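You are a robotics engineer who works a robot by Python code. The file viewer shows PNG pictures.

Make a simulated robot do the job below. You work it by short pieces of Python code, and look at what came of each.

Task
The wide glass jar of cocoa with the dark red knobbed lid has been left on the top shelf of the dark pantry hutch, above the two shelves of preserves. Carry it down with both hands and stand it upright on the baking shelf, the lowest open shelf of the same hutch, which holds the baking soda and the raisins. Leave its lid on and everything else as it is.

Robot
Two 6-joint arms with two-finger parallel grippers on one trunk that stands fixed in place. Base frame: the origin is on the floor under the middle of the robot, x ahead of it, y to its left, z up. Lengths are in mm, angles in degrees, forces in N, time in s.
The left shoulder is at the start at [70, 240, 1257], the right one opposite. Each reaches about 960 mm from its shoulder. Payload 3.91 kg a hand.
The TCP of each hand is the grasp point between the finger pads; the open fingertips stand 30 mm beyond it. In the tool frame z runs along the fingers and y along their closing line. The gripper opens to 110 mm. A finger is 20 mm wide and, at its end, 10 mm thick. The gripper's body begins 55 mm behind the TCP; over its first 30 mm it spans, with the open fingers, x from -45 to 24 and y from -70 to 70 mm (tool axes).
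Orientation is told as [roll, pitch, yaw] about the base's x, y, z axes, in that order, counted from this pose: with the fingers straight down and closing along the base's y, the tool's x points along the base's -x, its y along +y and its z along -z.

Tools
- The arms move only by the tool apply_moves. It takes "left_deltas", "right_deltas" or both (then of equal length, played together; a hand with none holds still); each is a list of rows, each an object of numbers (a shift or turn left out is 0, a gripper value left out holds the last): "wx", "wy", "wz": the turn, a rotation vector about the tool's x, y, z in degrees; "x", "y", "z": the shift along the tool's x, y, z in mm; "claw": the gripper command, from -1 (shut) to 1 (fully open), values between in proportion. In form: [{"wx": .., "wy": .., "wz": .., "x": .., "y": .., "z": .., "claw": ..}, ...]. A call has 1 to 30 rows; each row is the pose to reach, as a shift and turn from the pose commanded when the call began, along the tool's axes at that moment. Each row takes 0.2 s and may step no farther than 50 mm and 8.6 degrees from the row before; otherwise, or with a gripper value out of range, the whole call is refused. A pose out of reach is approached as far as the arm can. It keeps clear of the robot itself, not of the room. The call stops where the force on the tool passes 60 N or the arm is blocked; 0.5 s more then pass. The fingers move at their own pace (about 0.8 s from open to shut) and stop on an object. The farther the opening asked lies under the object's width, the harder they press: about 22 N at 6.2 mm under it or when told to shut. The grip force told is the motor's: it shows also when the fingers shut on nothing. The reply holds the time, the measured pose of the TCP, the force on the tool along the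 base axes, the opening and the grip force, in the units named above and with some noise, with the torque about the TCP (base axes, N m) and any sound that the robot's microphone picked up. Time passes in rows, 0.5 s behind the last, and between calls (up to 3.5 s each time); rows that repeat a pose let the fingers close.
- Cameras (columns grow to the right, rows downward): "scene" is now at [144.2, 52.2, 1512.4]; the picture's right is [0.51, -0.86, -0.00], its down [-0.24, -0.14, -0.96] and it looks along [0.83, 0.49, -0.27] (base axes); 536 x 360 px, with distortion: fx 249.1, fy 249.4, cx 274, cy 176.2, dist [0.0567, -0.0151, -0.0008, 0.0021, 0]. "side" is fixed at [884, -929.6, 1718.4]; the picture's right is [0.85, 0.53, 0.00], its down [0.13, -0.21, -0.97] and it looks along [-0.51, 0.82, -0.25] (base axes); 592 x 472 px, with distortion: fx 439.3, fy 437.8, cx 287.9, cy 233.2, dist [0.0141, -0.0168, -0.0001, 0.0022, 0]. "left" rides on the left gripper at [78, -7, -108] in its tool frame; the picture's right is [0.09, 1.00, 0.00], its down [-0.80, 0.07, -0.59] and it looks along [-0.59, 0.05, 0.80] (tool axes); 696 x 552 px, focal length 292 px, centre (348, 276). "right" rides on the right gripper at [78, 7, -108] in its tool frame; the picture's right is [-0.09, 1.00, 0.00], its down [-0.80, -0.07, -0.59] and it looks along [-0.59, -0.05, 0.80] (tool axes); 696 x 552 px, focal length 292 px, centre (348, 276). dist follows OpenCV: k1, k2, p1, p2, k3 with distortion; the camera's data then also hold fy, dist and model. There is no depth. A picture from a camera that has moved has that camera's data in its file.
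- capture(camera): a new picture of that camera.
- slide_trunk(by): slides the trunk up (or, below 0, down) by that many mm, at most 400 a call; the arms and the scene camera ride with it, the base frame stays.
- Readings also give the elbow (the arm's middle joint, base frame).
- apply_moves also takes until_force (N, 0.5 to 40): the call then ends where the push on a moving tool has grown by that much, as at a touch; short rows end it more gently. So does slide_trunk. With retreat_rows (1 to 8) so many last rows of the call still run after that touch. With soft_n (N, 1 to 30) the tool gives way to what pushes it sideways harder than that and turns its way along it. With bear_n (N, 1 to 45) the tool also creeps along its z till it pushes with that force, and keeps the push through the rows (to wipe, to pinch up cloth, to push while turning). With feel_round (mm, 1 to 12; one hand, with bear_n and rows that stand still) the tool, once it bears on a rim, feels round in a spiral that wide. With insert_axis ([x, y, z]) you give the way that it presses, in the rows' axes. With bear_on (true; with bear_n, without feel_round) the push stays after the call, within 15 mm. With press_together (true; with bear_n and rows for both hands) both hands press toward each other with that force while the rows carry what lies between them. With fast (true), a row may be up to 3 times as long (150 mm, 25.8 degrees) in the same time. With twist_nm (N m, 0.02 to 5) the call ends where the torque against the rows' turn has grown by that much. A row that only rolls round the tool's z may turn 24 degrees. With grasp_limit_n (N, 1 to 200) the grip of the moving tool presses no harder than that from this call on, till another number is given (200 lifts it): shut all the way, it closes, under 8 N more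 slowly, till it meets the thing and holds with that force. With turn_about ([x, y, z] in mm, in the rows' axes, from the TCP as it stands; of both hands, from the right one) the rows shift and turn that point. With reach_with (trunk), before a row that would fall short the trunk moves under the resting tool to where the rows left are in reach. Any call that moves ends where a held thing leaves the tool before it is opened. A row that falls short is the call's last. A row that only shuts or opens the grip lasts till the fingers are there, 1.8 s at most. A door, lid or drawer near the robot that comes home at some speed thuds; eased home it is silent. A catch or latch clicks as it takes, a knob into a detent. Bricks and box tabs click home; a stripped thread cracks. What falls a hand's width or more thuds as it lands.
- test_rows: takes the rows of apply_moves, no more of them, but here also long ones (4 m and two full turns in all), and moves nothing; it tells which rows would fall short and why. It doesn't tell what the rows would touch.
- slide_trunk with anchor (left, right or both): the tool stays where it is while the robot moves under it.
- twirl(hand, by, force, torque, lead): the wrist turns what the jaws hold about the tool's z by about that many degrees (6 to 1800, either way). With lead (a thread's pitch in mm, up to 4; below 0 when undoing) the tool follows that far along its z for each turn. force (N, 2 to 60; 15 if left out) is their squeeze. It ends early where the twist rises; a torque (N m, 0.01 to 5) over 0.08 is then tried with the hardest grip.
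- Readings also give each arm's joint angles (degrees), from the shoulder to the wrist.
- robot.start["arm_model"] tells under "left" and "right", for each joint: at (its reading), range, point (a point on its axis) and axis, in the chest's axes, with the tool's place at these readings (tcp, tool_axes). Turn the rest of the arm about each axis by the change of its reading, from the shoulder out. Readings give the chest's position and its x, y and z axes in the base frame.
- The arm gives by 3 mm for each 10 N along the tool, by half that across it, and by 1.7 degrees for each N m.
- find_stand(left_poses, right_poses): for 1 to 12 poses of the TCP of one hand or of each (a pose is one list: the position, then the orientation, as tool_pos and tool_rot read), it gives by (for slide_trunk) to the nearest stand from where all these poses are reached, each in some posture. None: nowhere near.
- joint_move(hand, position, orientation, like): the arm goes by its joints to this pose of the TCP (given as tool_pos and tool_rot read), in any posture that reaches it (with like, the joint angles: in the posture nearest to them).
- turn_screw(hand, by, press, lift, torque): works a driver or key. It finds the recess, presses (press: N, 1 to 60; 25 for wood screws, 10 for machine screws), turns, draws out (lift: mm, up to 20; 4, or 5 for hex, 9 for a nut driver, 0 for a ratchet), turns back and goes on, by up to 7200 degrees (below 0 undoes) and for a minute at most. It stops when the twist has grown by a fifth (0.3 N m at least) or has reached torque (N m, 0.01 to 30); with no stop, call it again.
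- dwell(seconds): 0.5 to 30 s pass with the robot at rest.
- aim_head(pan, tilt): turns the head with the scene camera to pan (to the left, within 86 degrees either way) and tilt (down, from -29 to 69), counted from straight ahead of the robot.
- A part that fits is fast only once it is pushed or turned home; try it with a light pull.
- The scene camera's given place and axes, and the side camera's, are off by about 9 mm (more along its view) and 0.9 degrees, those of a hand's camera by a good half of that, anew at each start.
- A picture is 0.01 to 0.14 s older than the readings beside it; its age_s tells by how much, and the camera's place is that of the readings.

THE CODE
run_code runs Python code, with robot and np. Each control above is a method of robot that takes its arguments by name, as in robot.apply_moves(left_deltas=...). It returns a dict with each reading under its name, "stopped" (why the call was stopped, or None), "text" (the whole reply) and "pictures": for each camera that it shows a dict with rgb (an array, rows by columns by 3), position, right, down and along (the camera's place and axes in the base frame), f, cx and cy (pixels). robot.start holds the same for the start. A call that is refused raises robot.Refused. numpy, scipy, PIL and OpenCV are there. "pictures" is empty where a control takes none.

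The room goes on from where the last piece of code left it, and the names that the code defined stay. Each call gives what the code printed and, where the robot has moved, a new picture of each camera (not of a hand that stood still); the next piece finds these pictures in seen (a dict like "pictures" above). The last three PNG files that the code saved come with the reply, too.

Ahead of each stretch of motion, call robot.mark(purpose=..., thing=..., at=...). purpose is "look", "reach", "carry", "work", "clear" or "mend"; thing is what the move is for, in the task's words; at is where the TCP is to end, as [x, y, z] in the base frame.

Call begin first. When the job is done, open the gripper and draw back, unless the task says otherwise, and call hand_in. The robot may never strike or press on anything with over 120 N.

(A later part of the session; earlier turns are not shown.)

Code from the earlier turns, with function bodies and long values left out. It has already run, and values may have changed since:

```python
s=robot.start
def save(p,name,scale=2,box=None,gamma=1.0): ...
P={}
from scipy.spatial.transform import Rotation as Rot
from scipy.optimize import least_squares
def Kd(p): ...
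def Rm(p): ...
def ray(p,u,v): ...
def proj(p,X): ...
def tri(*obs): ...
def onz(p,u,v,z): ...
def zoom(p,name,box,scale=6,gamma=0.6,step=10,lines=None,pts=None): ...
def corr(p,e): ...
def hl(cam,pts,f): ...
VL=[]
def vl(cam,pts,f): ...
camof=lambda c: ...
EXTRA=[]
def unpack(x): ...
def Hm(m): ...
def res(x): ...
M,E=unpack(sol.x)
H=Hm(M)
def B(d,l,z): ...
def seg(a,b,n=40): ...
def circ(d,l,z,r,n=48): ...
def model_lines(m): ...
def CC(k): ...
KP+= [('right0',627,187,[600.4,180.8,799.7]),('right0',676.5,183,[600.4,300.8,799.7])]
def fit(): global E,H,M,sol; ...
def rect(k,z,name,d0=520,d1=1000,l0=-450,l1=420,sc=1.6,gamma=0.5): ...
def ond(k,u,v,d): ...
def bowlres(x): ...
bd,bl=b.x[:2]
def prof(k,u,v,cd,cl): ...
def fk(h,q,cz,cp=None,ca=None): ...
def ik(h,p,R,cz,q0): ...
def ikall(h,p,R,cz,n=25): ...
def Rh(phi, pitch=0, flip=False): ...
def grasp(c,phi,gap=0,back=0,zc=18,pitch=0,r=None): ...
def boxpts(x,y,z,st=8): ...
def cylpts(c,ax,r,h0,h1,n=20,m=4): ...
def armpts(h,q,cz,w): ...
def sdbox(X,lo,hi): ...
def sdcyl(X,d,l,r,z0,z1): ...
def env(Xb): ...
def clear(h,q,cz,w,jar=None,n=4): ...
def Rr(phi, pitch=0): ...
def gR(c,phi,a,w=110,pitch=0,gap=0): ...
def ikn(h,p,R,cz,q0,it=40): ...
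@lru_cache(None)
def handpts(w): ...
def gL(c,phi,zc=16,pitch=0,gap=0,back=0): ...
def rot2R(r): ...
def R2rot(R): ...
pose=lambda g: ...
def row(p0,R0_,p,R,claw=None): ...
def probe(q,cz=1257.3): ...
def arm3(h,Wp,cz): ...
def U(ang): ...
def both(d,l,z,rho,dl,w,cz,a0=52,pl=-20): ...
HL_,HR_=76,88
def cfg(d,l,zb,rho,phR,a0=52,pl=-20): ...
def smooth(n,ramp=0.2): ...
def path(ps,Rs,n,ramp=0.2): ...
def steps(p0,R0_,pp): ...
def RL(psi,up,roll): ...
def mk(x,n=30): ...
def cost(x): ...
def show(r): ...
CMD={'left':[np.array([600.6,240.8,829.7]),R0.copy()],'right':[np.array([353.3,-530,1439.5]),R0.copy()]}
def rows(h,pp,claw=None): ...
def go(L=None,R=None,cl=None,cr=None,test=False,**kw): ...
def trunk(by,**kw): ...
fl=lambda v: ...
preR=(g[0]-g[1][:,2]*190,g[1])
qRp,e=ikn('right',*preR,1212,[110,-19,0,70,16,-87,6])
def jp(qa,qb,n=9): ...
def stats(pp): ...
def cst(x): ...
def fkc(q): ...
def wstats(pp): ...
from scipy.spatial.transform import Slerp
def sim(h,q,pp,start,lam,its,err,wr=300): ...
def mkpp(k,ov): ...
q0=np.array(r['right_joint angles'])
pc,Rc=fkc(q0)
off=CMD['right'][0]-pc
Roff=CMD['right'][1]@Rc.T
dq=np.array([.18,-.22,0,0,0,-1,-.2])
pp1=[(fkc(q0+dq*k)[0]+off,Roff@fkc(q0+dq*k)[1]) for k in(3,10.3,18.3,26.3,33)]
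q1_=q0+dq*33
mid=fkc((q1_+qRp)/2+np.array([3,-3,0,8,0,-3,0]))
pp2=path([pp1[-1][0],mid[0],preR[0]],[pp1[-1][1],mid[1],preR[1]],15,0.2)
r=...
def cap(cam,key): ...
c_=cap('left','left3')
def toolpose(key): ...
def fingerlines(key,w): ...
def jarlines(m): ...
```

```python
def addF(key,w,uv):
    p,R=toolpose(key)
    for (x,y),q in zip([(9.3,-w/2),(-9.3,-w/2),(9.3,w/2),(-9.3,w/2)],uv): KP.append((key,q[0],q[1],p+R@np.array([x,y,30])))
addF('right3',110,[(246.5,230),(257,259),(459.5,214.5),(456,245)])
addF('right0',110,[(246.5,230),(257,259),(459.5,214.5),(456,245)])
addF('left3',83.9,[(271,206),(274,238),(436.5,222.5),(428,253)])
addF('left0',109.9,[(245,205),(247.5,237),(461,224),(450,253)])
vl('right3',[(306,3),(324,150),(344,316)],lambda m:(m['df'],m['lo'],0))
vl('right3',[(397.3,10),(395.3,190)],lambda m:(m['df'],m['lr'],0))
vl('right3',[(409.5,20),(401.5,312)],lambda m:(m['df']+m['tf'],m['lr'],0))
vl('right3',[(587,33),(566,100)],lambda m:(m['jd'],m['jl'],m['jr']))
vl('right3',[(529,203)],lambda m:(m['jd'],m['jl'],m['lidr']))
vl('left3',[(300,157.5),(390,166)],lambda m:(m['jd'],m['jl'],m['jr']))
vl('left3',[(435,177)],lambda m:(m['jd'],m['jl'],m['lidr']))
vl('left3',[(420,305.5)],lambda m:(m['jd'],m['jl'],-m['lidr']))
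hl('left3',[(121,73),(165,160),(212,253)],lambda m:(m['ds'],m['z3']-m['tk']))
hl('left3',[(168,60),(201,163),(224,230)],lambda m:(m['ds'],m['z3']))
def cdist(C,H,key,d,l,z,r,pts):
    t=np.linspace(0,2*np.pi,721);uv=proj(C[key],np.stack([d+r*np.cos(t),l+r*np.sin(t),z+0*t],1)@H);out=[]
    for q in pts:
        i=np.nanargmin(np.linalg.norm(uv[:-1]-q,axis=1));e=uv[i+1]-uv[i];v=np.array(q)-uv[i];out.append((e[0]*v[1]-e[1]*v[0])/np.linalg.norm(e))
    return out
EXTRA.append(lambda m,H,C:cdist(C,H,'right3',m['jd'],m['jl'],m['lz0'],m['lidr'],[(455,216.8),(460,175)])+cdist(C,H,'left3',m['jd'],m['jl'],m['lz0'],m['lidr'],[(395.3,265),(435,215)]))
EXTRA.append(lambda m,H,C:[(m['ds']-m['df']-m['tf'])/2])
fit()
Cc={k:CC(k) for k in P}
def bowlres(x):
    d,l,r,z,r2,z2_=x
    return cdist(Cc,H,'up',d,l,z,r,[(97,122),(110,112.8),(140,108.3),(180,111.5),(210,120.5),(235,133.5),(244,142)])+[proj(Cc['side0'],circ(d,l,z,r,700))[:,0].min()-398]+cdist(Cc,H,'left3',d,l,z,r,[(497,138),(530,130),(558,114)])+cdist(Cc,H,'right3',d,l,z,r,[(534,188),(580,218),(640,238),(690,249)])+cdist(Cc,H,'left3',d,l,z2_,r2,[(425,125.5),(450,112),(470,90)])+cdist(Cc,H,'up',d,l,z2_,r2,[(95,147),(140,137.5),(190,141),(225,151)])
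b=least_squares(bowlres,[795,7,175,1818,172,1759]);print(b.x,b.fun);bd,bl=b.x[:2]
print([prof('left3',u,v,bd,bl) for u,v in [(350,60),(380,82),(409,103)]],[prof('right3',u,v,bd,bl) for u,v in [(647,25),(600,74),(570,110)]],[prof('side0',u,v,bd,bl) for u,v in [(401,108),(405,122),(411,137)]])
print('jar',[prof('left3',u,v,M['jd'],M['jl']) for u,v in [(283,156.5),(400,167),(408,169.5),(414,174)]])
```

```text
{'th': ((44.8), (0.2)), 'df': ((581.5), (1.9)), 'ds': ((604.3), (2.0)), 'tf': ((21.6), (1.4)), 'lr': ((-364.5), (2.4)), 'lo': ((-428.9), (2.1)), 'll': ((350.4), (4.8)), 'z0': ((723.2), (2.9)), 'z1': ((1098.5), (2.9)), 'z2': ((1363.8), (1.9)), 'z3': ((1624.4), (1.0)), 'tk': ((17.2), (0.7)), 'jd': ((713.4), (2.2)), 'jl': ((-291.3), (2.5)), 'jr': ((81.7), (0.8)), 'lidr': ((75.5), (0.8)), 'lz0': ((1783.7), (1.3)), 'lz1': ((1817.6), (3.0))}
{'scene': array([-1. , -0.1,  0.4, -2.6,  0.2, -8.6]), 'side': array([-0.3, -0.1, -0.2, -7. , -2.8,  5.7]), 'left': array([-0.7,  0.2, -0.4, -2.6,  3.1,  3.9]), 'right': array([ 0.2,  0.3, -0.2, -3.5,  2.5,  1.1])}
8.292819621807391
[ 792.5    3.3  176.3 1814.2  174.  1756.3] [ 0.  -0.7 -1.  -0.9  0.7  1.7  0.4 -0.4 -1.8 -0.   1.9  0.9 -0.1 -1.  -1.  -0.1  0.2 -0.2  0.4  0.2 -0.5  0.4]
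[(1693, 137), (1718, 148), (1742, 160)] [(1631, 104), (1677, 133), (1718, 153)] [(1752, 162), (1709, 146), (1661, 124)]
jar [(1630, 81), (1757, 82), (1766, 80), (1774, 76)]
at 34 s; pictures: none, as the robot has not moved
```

```python
VL[:]=[v for v in VL if not(v[0]=='right3' and v[1] in(397.3,395.3))]
fit();Cc={k:CC(k) for k in P}
b=least_squares(bowlres,b.x);print(b.x);bd,bl=b.x[:2]
z3,z0=M['z3'],M['z0']
# left camera housing in tool frame, from the head picture (mid plane y=-7)
pl,Rl=toolpose('left3')
for u,v in[(122,120),(139,129),(147,124),(130,123)]:
    o,w=ray(Cc['up3'],u,v);o=Rl.T@(o-pl);w=Rl.T@w
    print([(o+w*(y-o[1])/w[1]) for y in(-17,-21)])
J=(M['jd'],M['jl'],z3)
for phi,zc in[(-19,16),(-20,18),(-21,20)]:
    q,e=ikn('left',*gL((J[0],J[1],z3+HL_),phi,zc,gap=2),1212,[105,5,0,72,-19,-88,-91]);print(phi,zc,clear('left',q,1212,84,J,6))
for phi,a in[(-10,52),(-9,51),(-11,52)]:
    g=gR((J[0],J[1],z3+HR_),phi,a);q,e=ikn('right',*g,1212,[124,-21,0,20,21,-51,0]);print(phi,a,q,clear('right',q,1212,110,J,4))
    go(R=[(g[0]+U(np.array(60.))*k,g[1]) for k in(0,4,8,12,16,20,24)],test=True)
zoom(CC('right3'),'a.png',(280,0,620,330),3.5,gamma=0.55,step=20,lines=model_lines(M)+fingerlines('right3',110)+jarlines(M))
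zoom(CC('side3'),'b.png',(295,85,445,185),8,gamma=0.55,step=10,pts=[P['right3']['position']])
```

```text
{'th': ((44.8), (0.2)), 'df': ((581.6), (1.9)), 'ds': ((603.9), (2.0)), 'tf': ((20.9), (1.4)), 'lr': ((-361.9), (2.2)), 'lo': ((-428.2), (2.1)), 'll': ((350.8), (4.7)), 'z0': ((725.2), (2.6)), 'z1': ((1099.7), (2.9)), 'z2': ((1364.5), (1.9)), 'z3': ((1624.7), (1.0)), 'tk': ((17.1), (0.7)), 'jd': ((713.8), (2.1)), 'jl': ((-290.1), (2.5)), 'jr': ((81.7), (0.8)), 'lidr': ((75.4), (0.8)), 'lz0': ((1783.9), (1.2)), 'lz1': ((1818.2), (3.0))}
{'scene': array([-1. , -0.1,  0.5, -4.1,  0.1, -8.7]), 'side': array([-0.3, -0.1, -0.2, -7.9, -2.5,  6.6]), 'left': array([-0.5,  0.2, -0.4, -2.7,  3.5,  4. ]), 'right': array([ 0.2,  0.3, -0.1, -3.6,  2.5,  1.2])}
4.225565237064112
[ 792.6    4.6  176.5 1814.4  174.2 1756.5]
[array([  95.3,  -17. , -132.6]), array([  90.8,  -21. , -140.3])]
[array([  85.5,  -17. , -107.6]), array([  81.3,  -21. , -116. ])]
[array([  68.3,  -17. , -123.5]), array([  64.5,  -21. , -131.5])]
[array([  89.2,  -17. , -124.9]), array([  84.8,  -21. , -132.8])]
-19 16 [(2.0, 'finger', 'JAR'), (4.5, 'cam', 'bowl'), (6.1, 'body', 'JAR'), (8.9, 'elbow', 'z2'), (14.0, 'body', 'z3'), (14.9, 'fore', 'z3')]
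-20 18 [(1.8, 'cam', 'bowl'), (2.0, 'finger', 'JAR'), (7.4, 'elbow', 'z2'), (7.7, 'body', 'JAR'), (13.9, 'fore', 'z3'), (14.0, 'body', 'z3')]
-21 20 [(-0.9, 'cam', 'bowl'), (2.0, 'finger', 'JAR'), (5.8, 'elbow', 'z2'), (9.4, 'body', 'JAR'), (12.8, 'fore', 'z3'), (13.3, 'fore', 'z2')]
-10 52 [123.6 -21.5   0.   21.9  20.8 -52.   -0.9] [(0.0, 'finger', 'JAR'), (5.6, 'body', 'stileR'), (8.2, 'finger', 'stileR'), (13.0, 'body', 'sideR')]
test: right hand would fall short: row 7 (row 7: the arm would meet the robot's body; short by 5.0 mm and 0.0 degrees; no clear posture reaches the last pose from here; with reach_with the robot looks for a place from which the rows are in reach)
-9 51 [123.7 -21.3   0.   21.7  22.3 -52.   -2. ] [(0.0, 'finger', 'JAR'), (6.5, 'body', 'stileR'), (7.7, 'finger', 'stileR'), (13.1, 'body', 'sideR')]
test: every row is in reach
-11 52 [123.2 -21.8   0.   23.1  18.9 -52.7   0.4] [(0.0, 'finger', 'JAR'), (6.4, 'body', 'stileR'), (9.2, 'finger', 'stileR'), (14.2, 'body', 'sideR')]
test: right hand would fall short: row 7 (row 7: the arm would meet the robot's body; short by 6.0 mm and 0.0 degrees; no clear posture reaches the last pose from here; with reach_with the robot looks for a place from which the rows are in reach)
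at 34 s; pictures: scene, side, a.png, b.png
```

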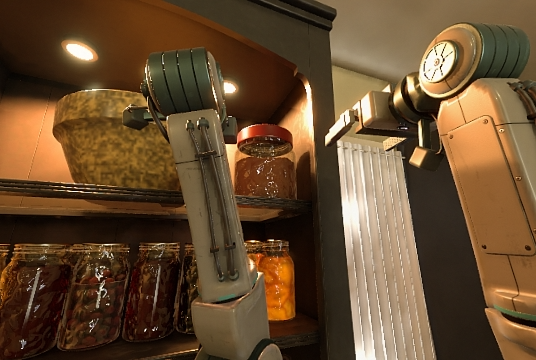

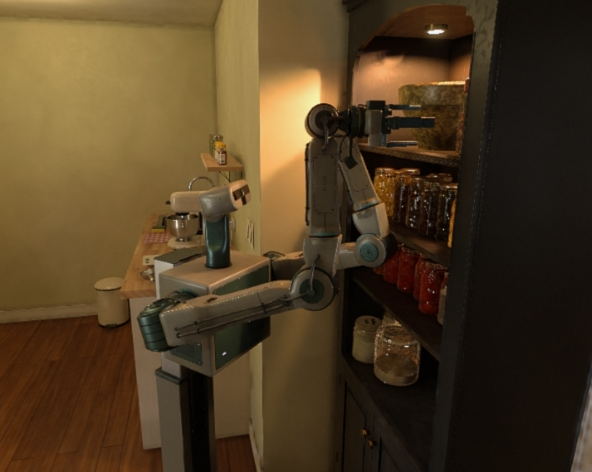

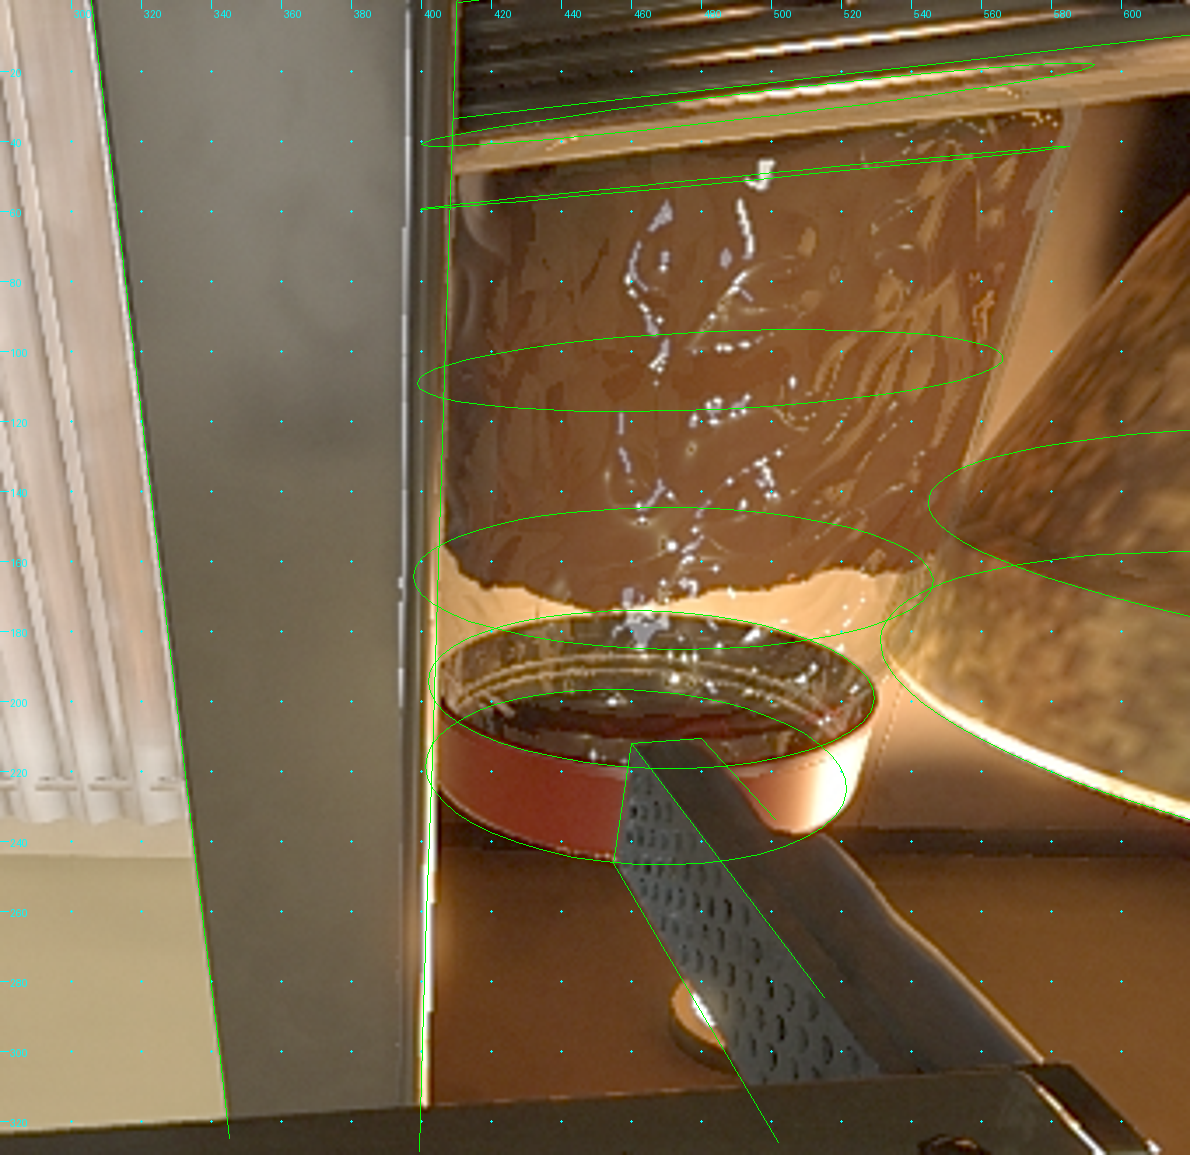

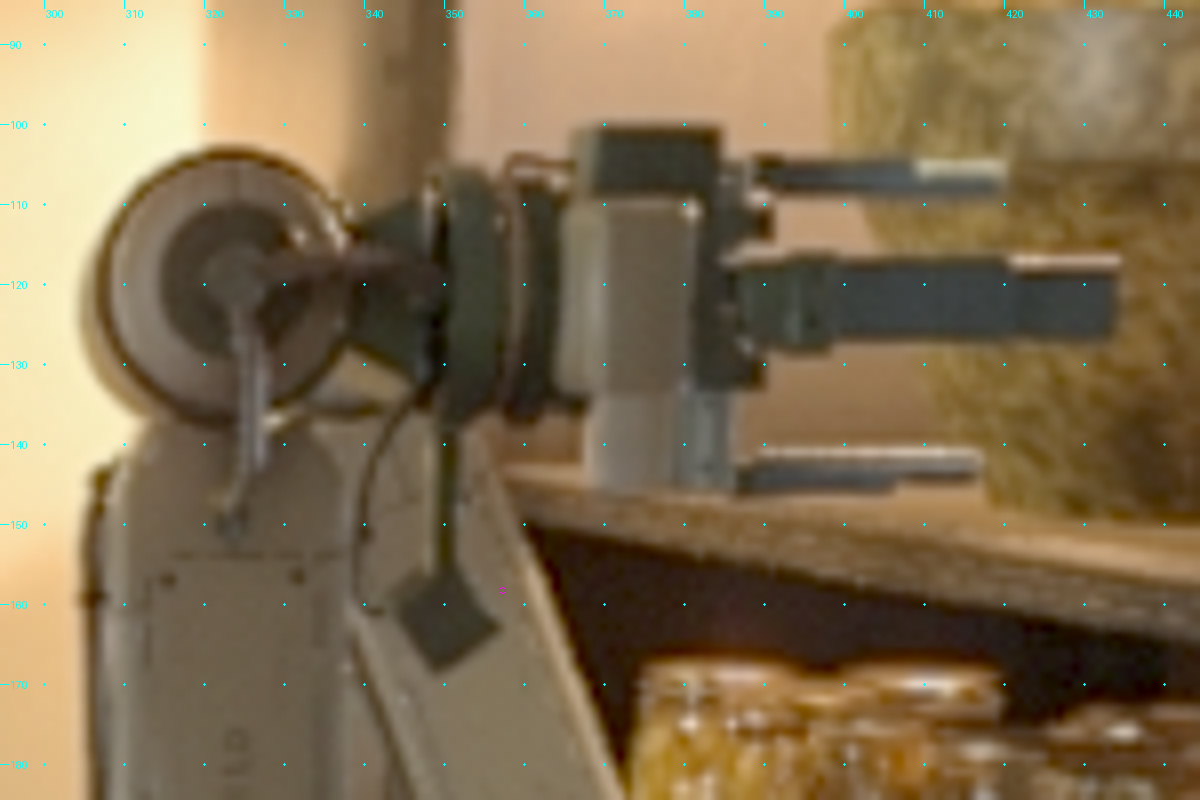

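```python
def lin(h,g,n,ramp=0.25):
    p,R=CMD[h];t=np.minimum(smooth(n,ramp),1)
    return list(zip([p*(1-k)+g[0]*k for k in t],Slerp([0,1],Rot.from_matrix([R,g[1]]))(t).as_matrix()))
GL=gL((J[0],J[1],z3+HL_+2),-20,16,gap=2);GR=gR((J[0],J[1],z3+HR_+2),-10,51,gap=2)
GL=(GL[0]-B(1,1.5,0),GL[1]);GR=(GR[0]-B(2,0,0),GR[1])
robot.mark(purpose="reach",thing="wide glass jar of cocoa",at=fl(GR[0]))
r=go(L=lin('left',(GL[0]-30*GL[1][:,2],GL[1]),10),R=lin('right',(GR[0]-92*GR[1][:,2],GR[1]),10))
cap('left','left4');cap('right','right4')
zoom(CC('right4'),'a.png',(150,0,696,330),2.5,gamma=0.55,step=20,lines=model_lines(M)+fingerlines('right4',110)+jarlines(M))
zoom(CC('left4'),'b.png',(0,0,696,400),2,gamma=0.7,step=20,lines=model_lines(M)+fingerlines('left4',84)+jarlines(M))
```

```text
test: every row is in reach
left hutch [ 701.4 -186.6 1703.1] dcmd [-0.2  1.3  0.4] phi -20.0 roterr [0.1 0.4 0. ] F [ 0.1  0.  -0.6] M [0.01, 0.01, 0.0] w 83.9 0.0 q [106.2   4.7   0.   78.1 -20.3 -93.6 -92.7]
right hutch [ 527.  -397.1 1715.4] dcmd [-0.7  0.8  0.7] phi -10.1 roterr [-0.1  0.  -0.1] F [-0.1 -0.4 -0.4] M [0.01, 0.01, -0.05] w 110.0 0.0 q [111.7 -20.8   0.   57.9  15.6 -76.5   3.9]
t 37.7 chest [4.0, 0.6, 1211.8] stopped None {"left joints allow a turn about the tool's z of": [80.0, -260.0], "right joints allow a turn about the tool's z of": [160.0, -170.0]}
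at 38 s; pictures: scene, right, left, side, a.png, b.png
```

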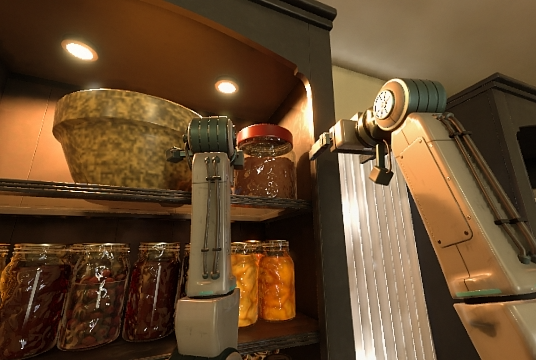

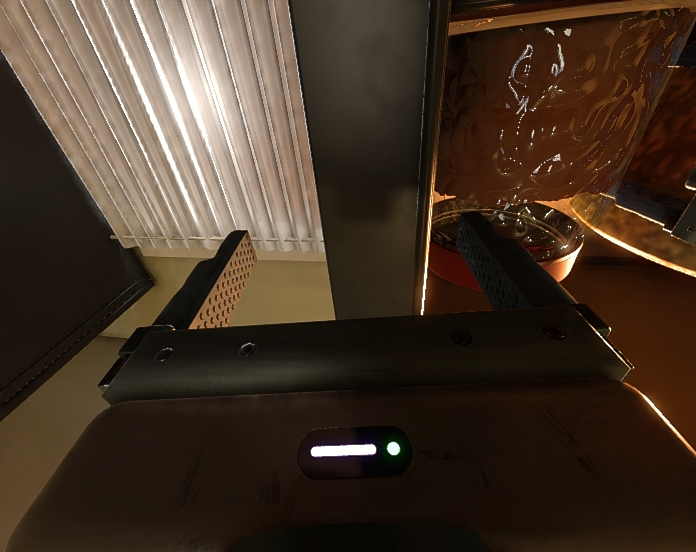

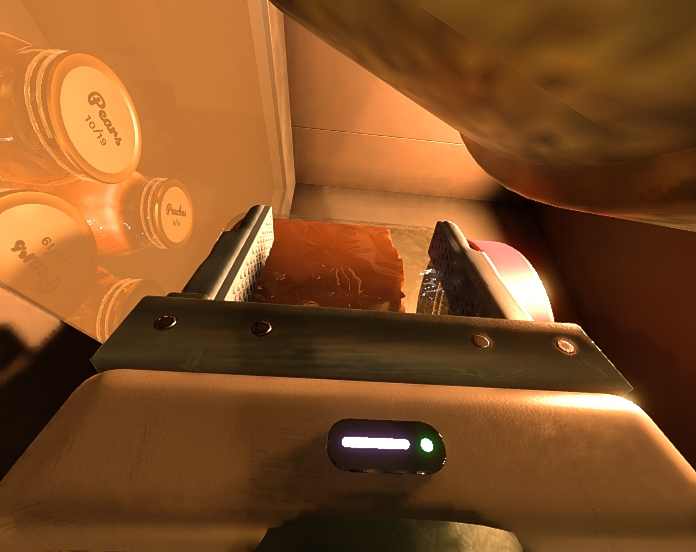

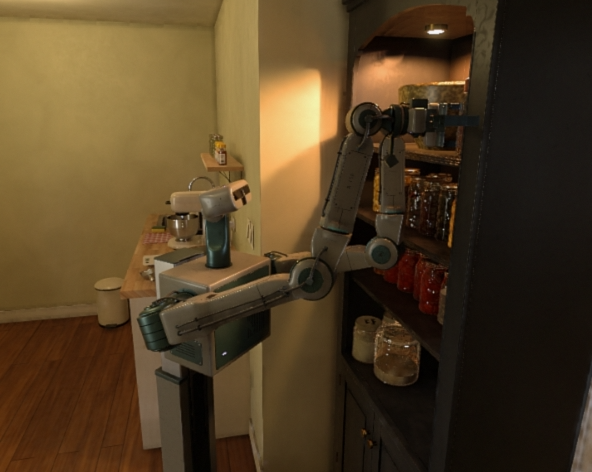

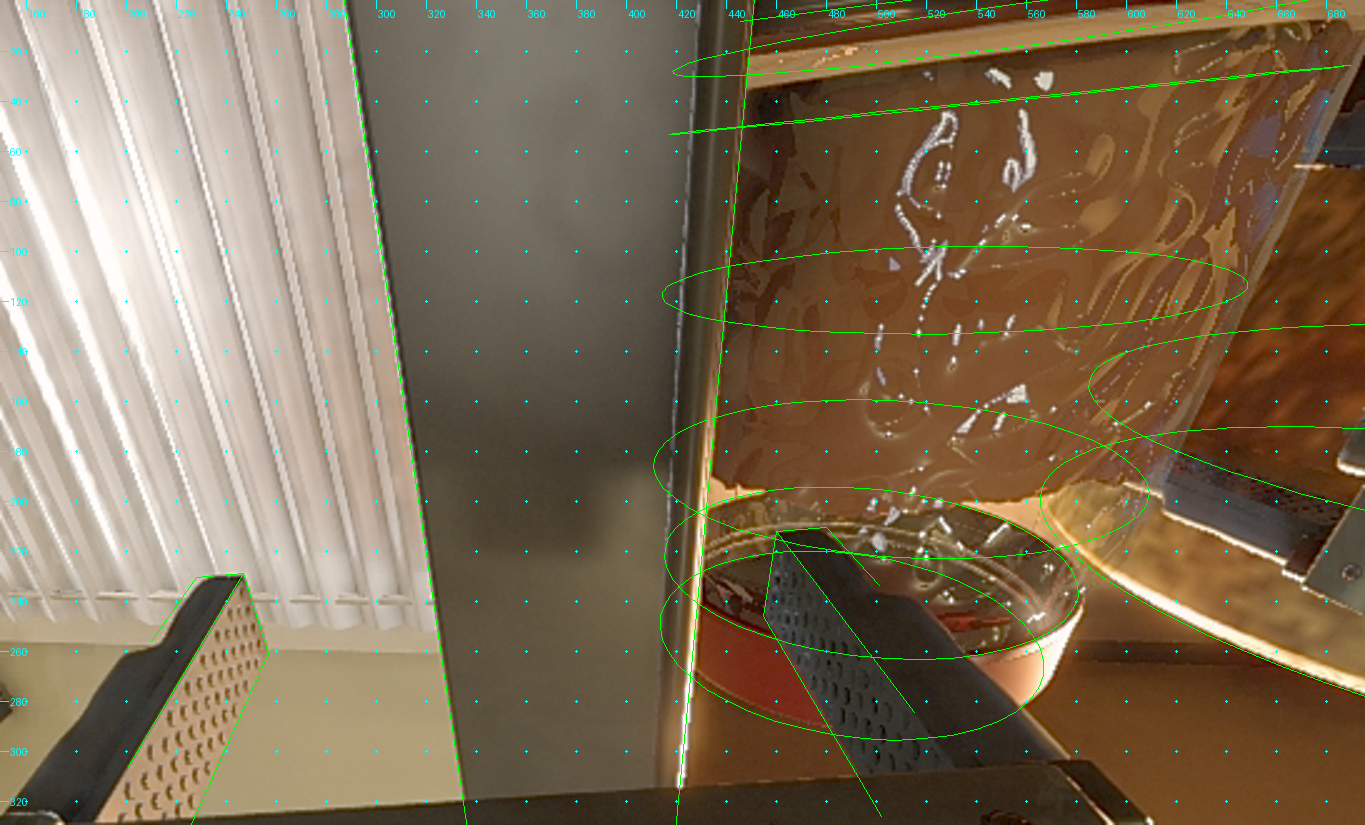

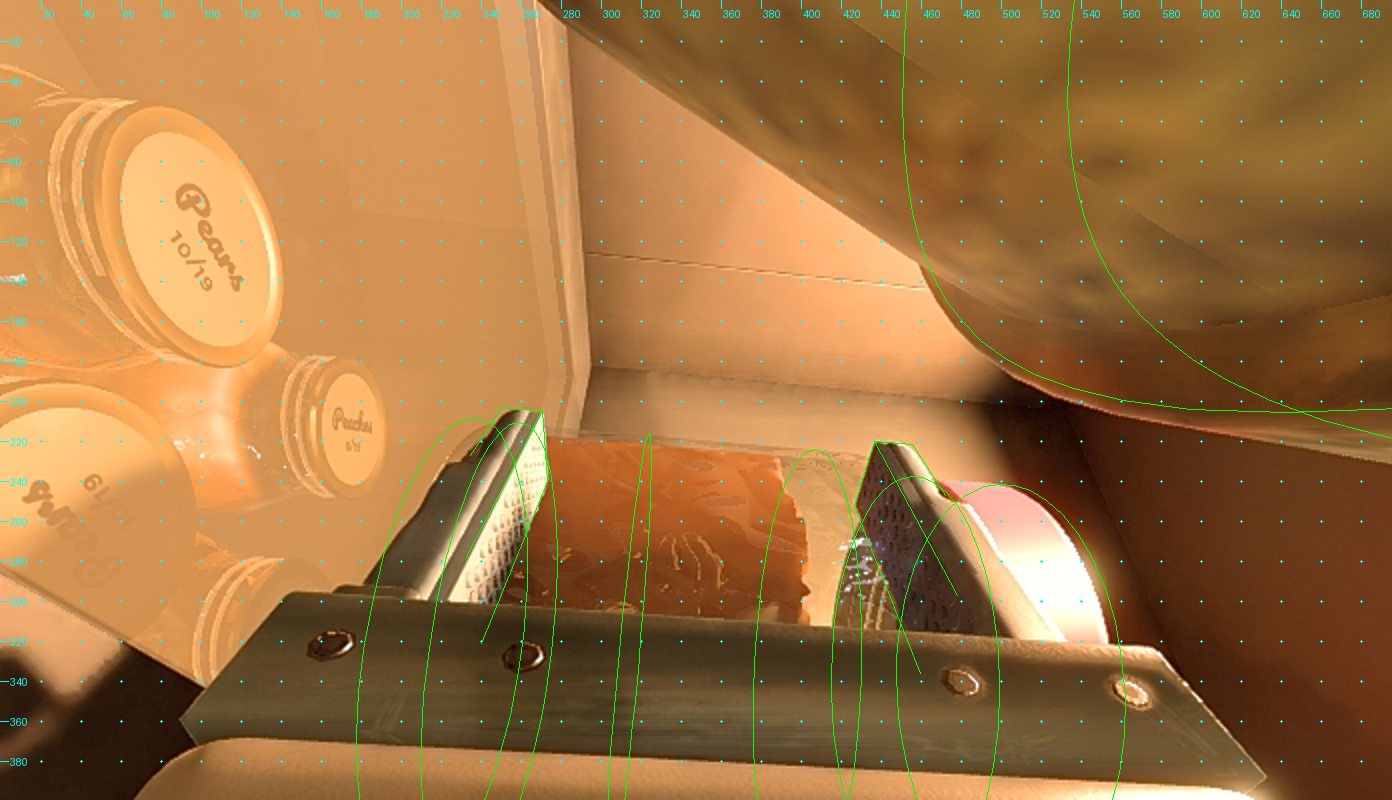

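```python
GL=(GL[0]+B(1,0,-2),GL[1]);GR=(GR[0]+B(1.5,0,-2),GR[1])
r=go(L=lin('left',GL,10),R=lin('right',GR,10),until_force=6)
cap('left','left5');cap('right','right5');cap('scene','up5')
zoom(CC('right5'),'a.png',(150,0,696,400),2.5,gamma=0.5,step=20,lines=model_lines(M)+fingerlines('right5',110)+jarlines(M))
zoom(CC('up5'),'b.png',(150,90,400,360),4.5,gamma=0.6,step=20)
```

```text
test: every row is in reach
left hutch [ 730.  -195.6 1701.8] dcmd [-0.8  2.5  1.1] phi -20.0 roterr [0.  0.4 0. ] F [ 0.5  0.6 -1.2] M [-0.06, 0.05, 0.01] w 83.9 0.0 q [106.3   5.6   0.   73.5 -19.5 -89.3 -91.3]
right hutch [ 621.2 -412.3 1712.1] dcmd [ 1.3  1.6 -0.6] phi -10.0 roterr [-0.1  0.   0. ] F [ 0.4 -0.3  0.6] M [-0.01, -0.02, -0.01] w 110.0 0.2 q [122.  -21.6   0.   26.5  19.5 -54.7   0. ]
t 42.9 chest [4.9, 1.5, 1210.5] stopped None {"left joints allow a turn about the tool's z of": [80.0, -260.0], "right joints allow a turn about the tool's z of": [170.0, -170.0]}
at 43 s; pictures: scene, right, left, side, a.png, b.png
```

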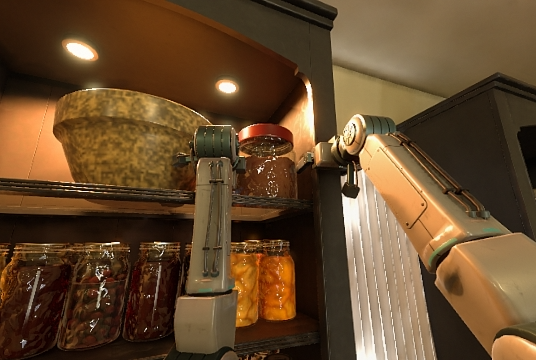

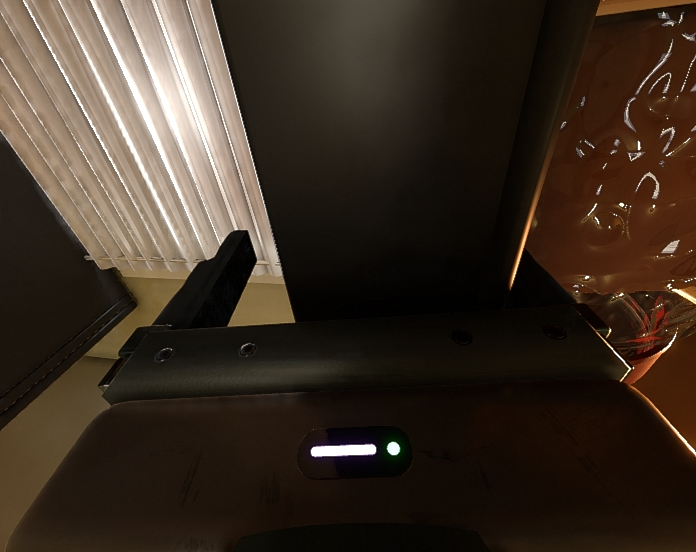

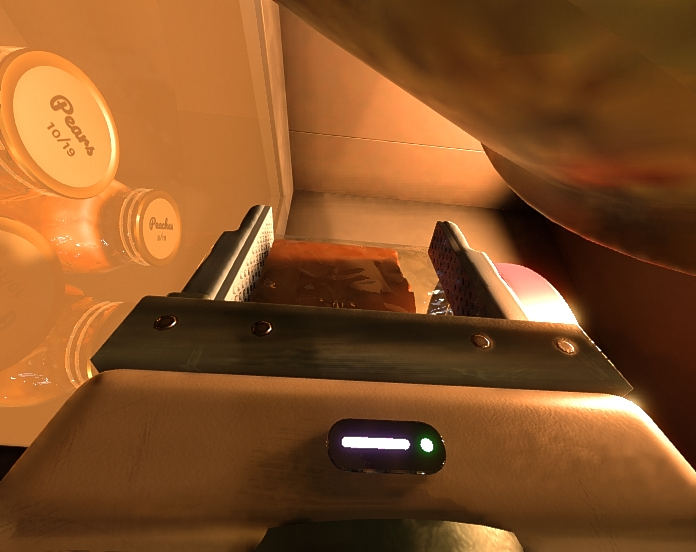

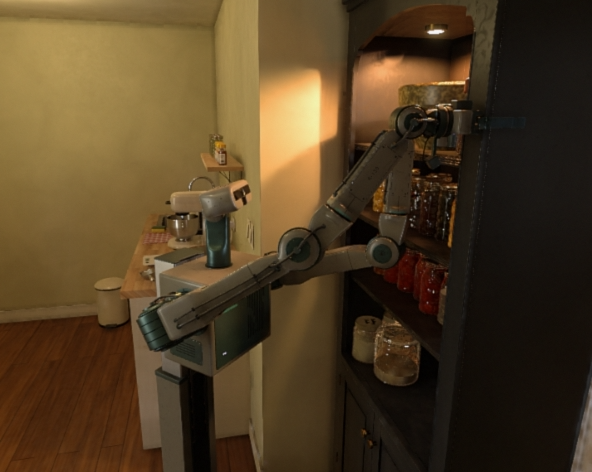

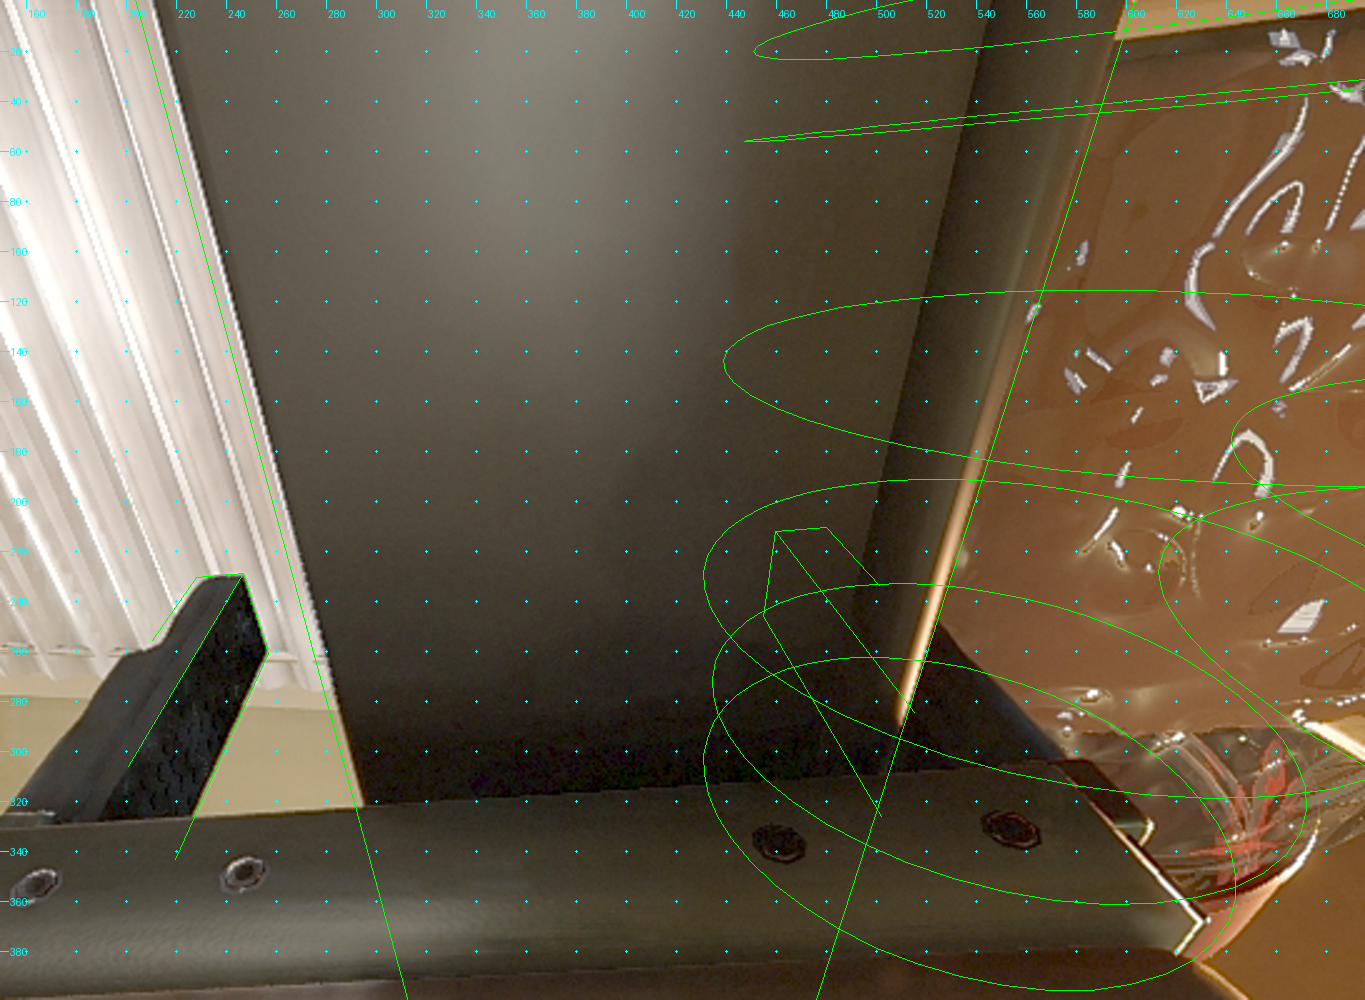

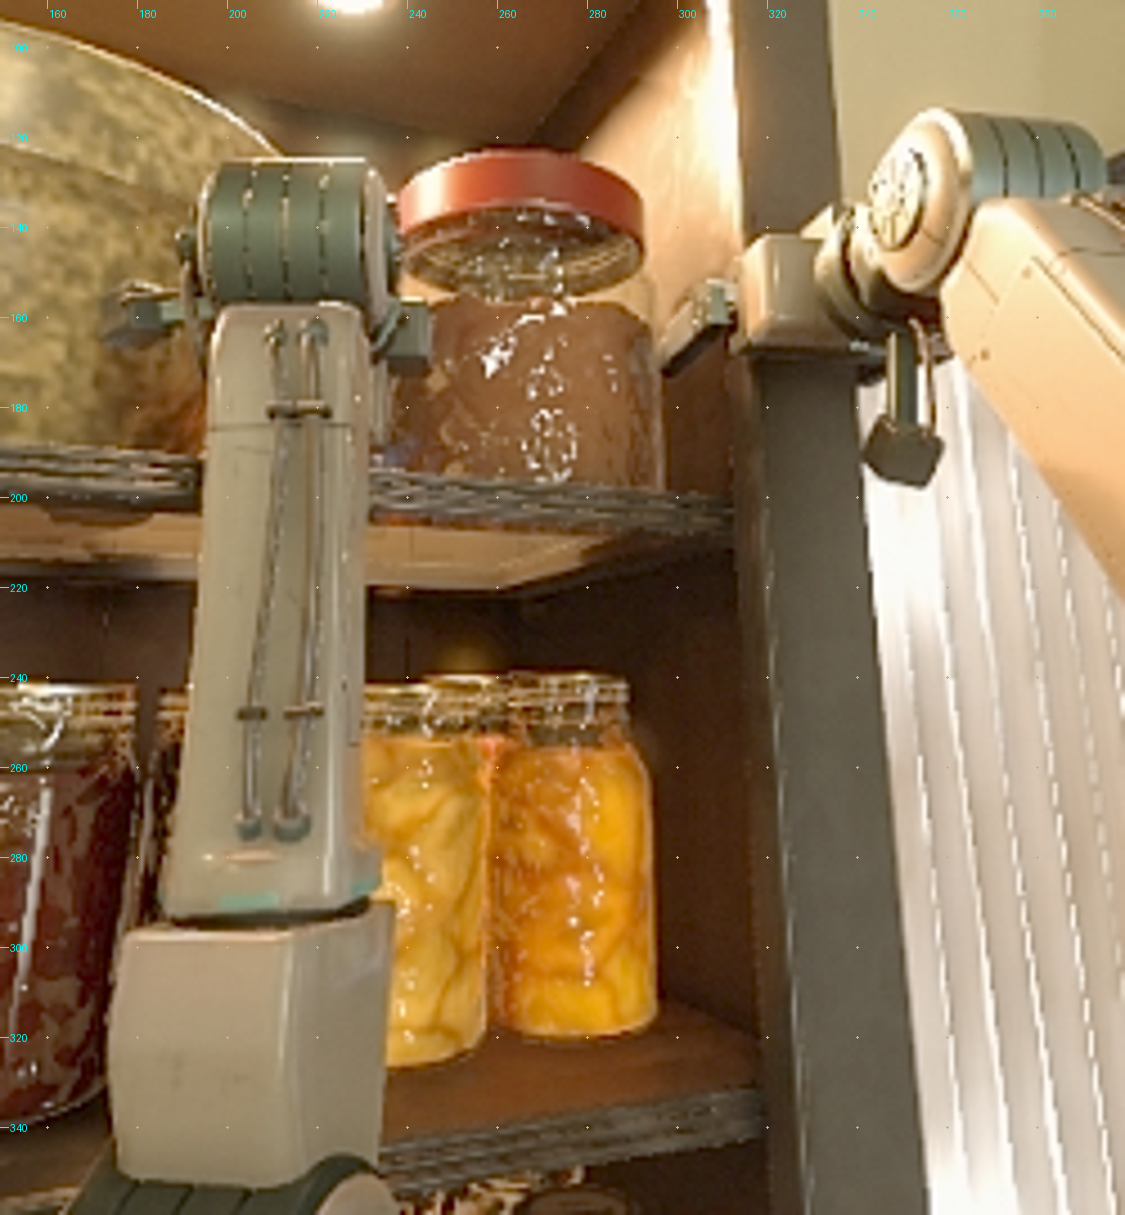

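```python
def udir():
    u=CMD['left'][0]-CMD['right'][0];u[2]=0;return u/np.linalg.norm(u)
u=udir();print(H@u)
robot.mark(purpose="reach",thing="wide glass jar of cocoa",at=fl(CMD['right'][0]+u*4))
r=go(L=lin('left',(CMD['left'][0]-u*6.5,CMD['left'][1]),4),R=lin('right',(CMD['right'][0]+u*4,CMD['right'][1]),4))
```

```text
[0.5 0.9 0. ]
test: every row is in reach
left hutch [ 729.7 -196.1 1701.8] dcmd [1.9 7.8 1.1] phi -19.7 roterr [-0.3  0.5  0.3] F [ 4.   7.9 -1.1] M [-0.18, 0.14, 0.26] w 83.8 0.0 q [106.3   5.1   0.   73.3 -20.3 -89.2 -90.7]
right hutch [ 621.9 -409.7 1712.5] dcmd [ 0.3  0.7 -0.2] phi -10.0 roterr [-0.2  0.1  0. ] F [-1.4 -2.4 -2.4] M [-0.12, 0.08, -0.01] w 109.1 0.0 q [122.2 -21.7   0.   26.   19.5 -54.6   0. ]
t 43.9 chest [3.6, 4.0, 1211.1] stopped None {"left joints allow a turn about the tool's z of": [80.0, -260.0], "right joints allow a turn about the tool's z of": [170.0, -170.0]}
at 44 s; pictures: scene, right, side
```

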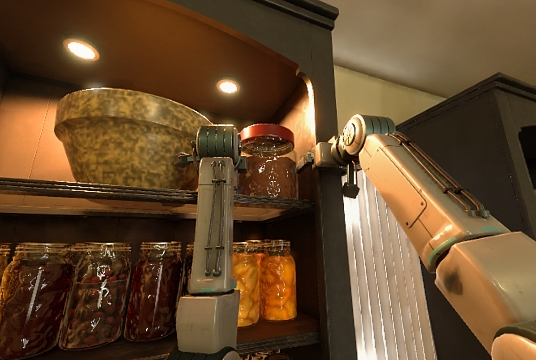

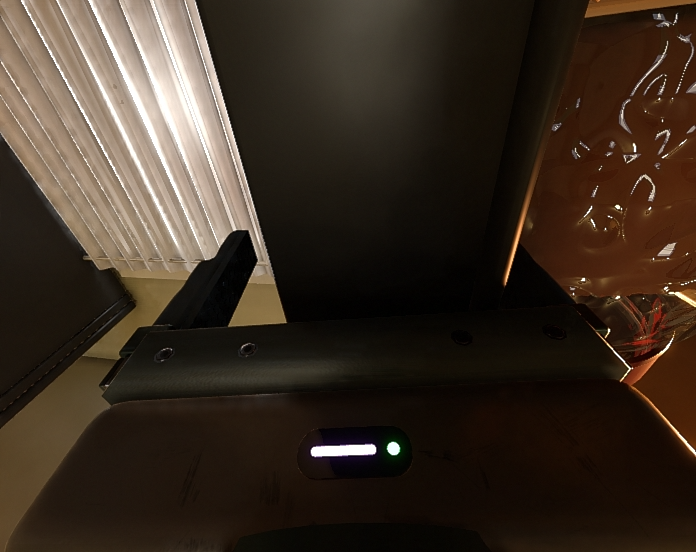

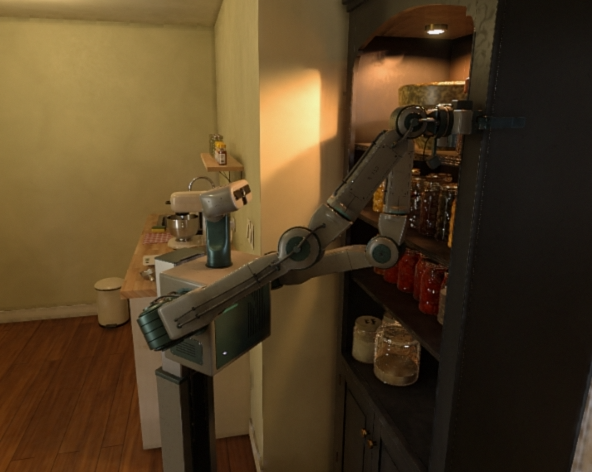

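```python
def press(L,R,n,cl=None,cr=None,**kw):
    # rows for the point midway between the TCPs, riding with each tool
    t=robot.test_rows(left_deltas=rows('left',L,cl),right_deltas=rows('right',R,cr))['text'];print('test:',t)
    if 'would fall short' in t: return None
    mid=(CMD['left'][0]+CMD['right'][0])/2;a={}
    for h,pp,c_ in(('left',L,cl),('right',R,cr)):
        p0_,R0_=CMD[h];m_=R0_.T@(mid-p0_);cs=c_ if isinstance(c_,(list,np.ndarray)) else [c_]*len(pp)
        a[h+'_deltas']=[row(mid,R0_,p+R_@m_,R_,c) for (p,R_),c in zip(pp,cs)]
    r=robot.apply_moves(**a,bear_n=n,press_together=True,turn_about=fl(m_),**kw)
    CMD['left']=[np.array(L[-1][0]),L[-1][1]];CMD['right']=[np.array(R[-1][0]),R[-1][1]]
    show(r);return r
robot.mark(purpose="carry",thing="wide glass jar of cocoa",at=fl(gR((617,-255,z0+HR_),20,62)[0]))
r=press([tuple(CMD['left'])]*5,[tuple(CMD['right'])]*5,18)
print(r['text'])
cap('left','left6')
zoom(CC('left6'),'a.png',(150,150,620,350),3,gamma=0.7,step=20,lines=model_lines(M)+fingerlines('left6',84)+jarlines(M))
```

```text
test: every row is in reach
left hutch [ 727.9 -199.9 1701.5] dcmd [0.  4.  0.8] phi -18.7 roterr [-0.3  0.4  1.3] F [ 8.9 19.2 -2.6] M [-0.21, 0.13, 0.49] w 83.8 0.2 q [106.3   4.6   0.   73.  -21.7 -88.9 -90.5]
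right hutch [ 622.9 -411.2 1712.8] dcmd [ 1.3 -0.8  0.1] phi -10.4 roterr [-0.3  0.3 -0.4] F [-10.6 -13.1  -4.2] M [-0.15, 0.11, 0.04] w 106.5 0.1 q [122.6 -21.7   0.   25.3  19.2 -54.4   0.1]
t 45.5 chest [3.4, 3.5, 1211.1] stopped None {'left_mean force': [-5.94, 17.57, -2.39], 'right_mean force': [2.54, -12.83, -3.77], "left joints allow a turn about the tool's z of": [80.0, -260.0], "right joints allow a turn about the tool's z of": [170.0, -170.0]}
clock: 45.5
left_tool_pos: [657.4, 370.9, 1701.5]
left_tool_rot: [89.7, -0.4, -63.9]
left_force: [-7.2, 19.9, -2.6]
left_mean force: [-5.94, 17.57, -2.39]
left_moment: [-0.24, -0.06, 0.49]
left_grip_width: 83.8
left_finger_force: 0.2
left_joint angles: [106.3, 4.6, 0.0, 73.0, -21.7, -88.9, -90.5]
left_elbow: [457.6, 272.7, 1345.8]
right_tool_pos: [731.8, 147.0, 1712.8]
right_tool_rot: [-53.4, -89.6, 87.8]
right_force: [1.7, -16.8, -4.2]
right_mean force: [2.54, -12.83, -3.77]
right_moment: [-0.18, -0.03, 0.04]
right_grip_width: 106.5
right_finger_force: 0.1
right_joint angles: [122.6, -21.7, 0.0, 25.3, 19.2, -54.4, 0.1]
right_elbow: [379.8, -87.6, 1435.4]
left joints allow a turn about the tool's z of: [80.0, -260.0]
right joints allow a turn about the tool's z of: [170.0, -170.0]
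trunk travel left (down, up): [-707.0, 233.0]
chest position: [3.4, 3.5, 1211.1]
chest axes: [[1.0, -0.0001, -0.0033], [0.0, 1.0, -0.0027], [0.0033, 0.0027, 1.0]]
head pan, tilt: [22.0, -17.0]
at 45 s; pictures: scene, right, side, a.png
```

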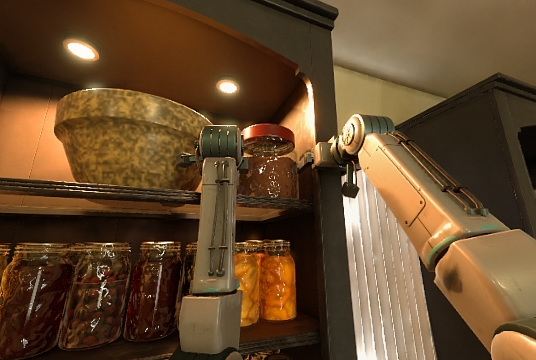

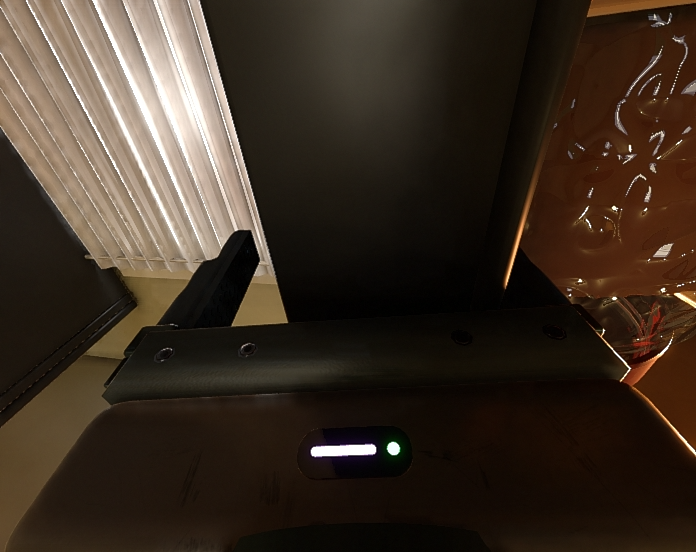

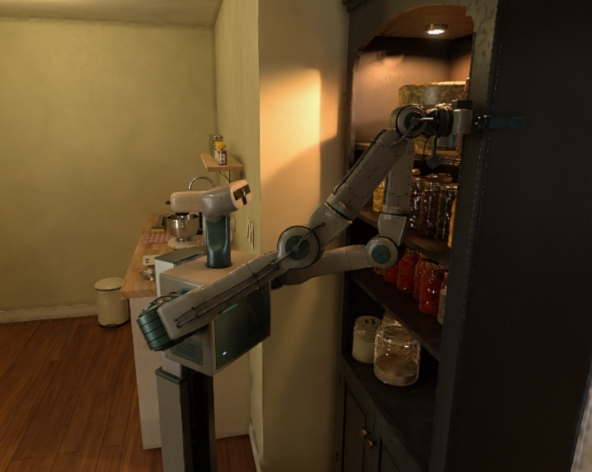

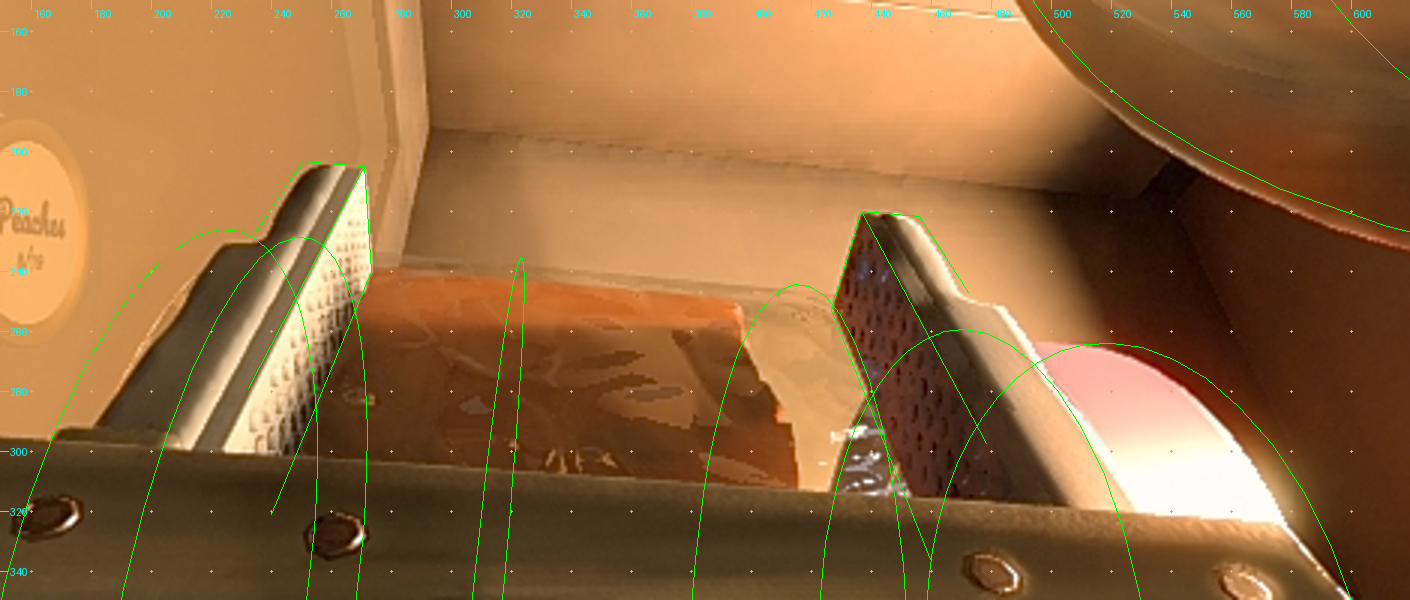

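```python
r=press([tuple(CMD['left'])]*3,[tuple(CMD['right'])]*3,30)
```

```text
test: every row is in reach
left hutch [ 727.9 -202.2 1700.3] dcmd [ 0.1  1.7 -0.4] phi -18.1 roterr [-0.4  0.4  1.9] F [14.3 26.7 -5.8] M [-0.27, -0.23, 0.69] w 83.8 0.0 q [106.3   4.3   0.   72.7 -22.6 -88.7 -90.2]
right hutch [ 621.4 -412.  1712.2] dcmd [-0.2 -1.6 -0.5] phi -10.7 roterr [-0.2  0.2 -0.7] F [-15.  -22.8  -3.1] M [-0.04, 0.06, -0.13] w 104.1 0.0 q [122.4 -21.8   0.   25.7  18.5 -54.5   0.7]
t 46.2 chest [4.7, 3.6, 1212.6] stopped None {'left_mean force': [-8.53, 24.66, -5.09], 'right_mean force': [4.27, -21.8, -3.6], "left joints allow a turn about the tool's z of": [80.0, -260.0], "right joints allow a turn about the tool's z of": [170.0, -170.0]}
at 46 s; pictures: scene, right, side
```

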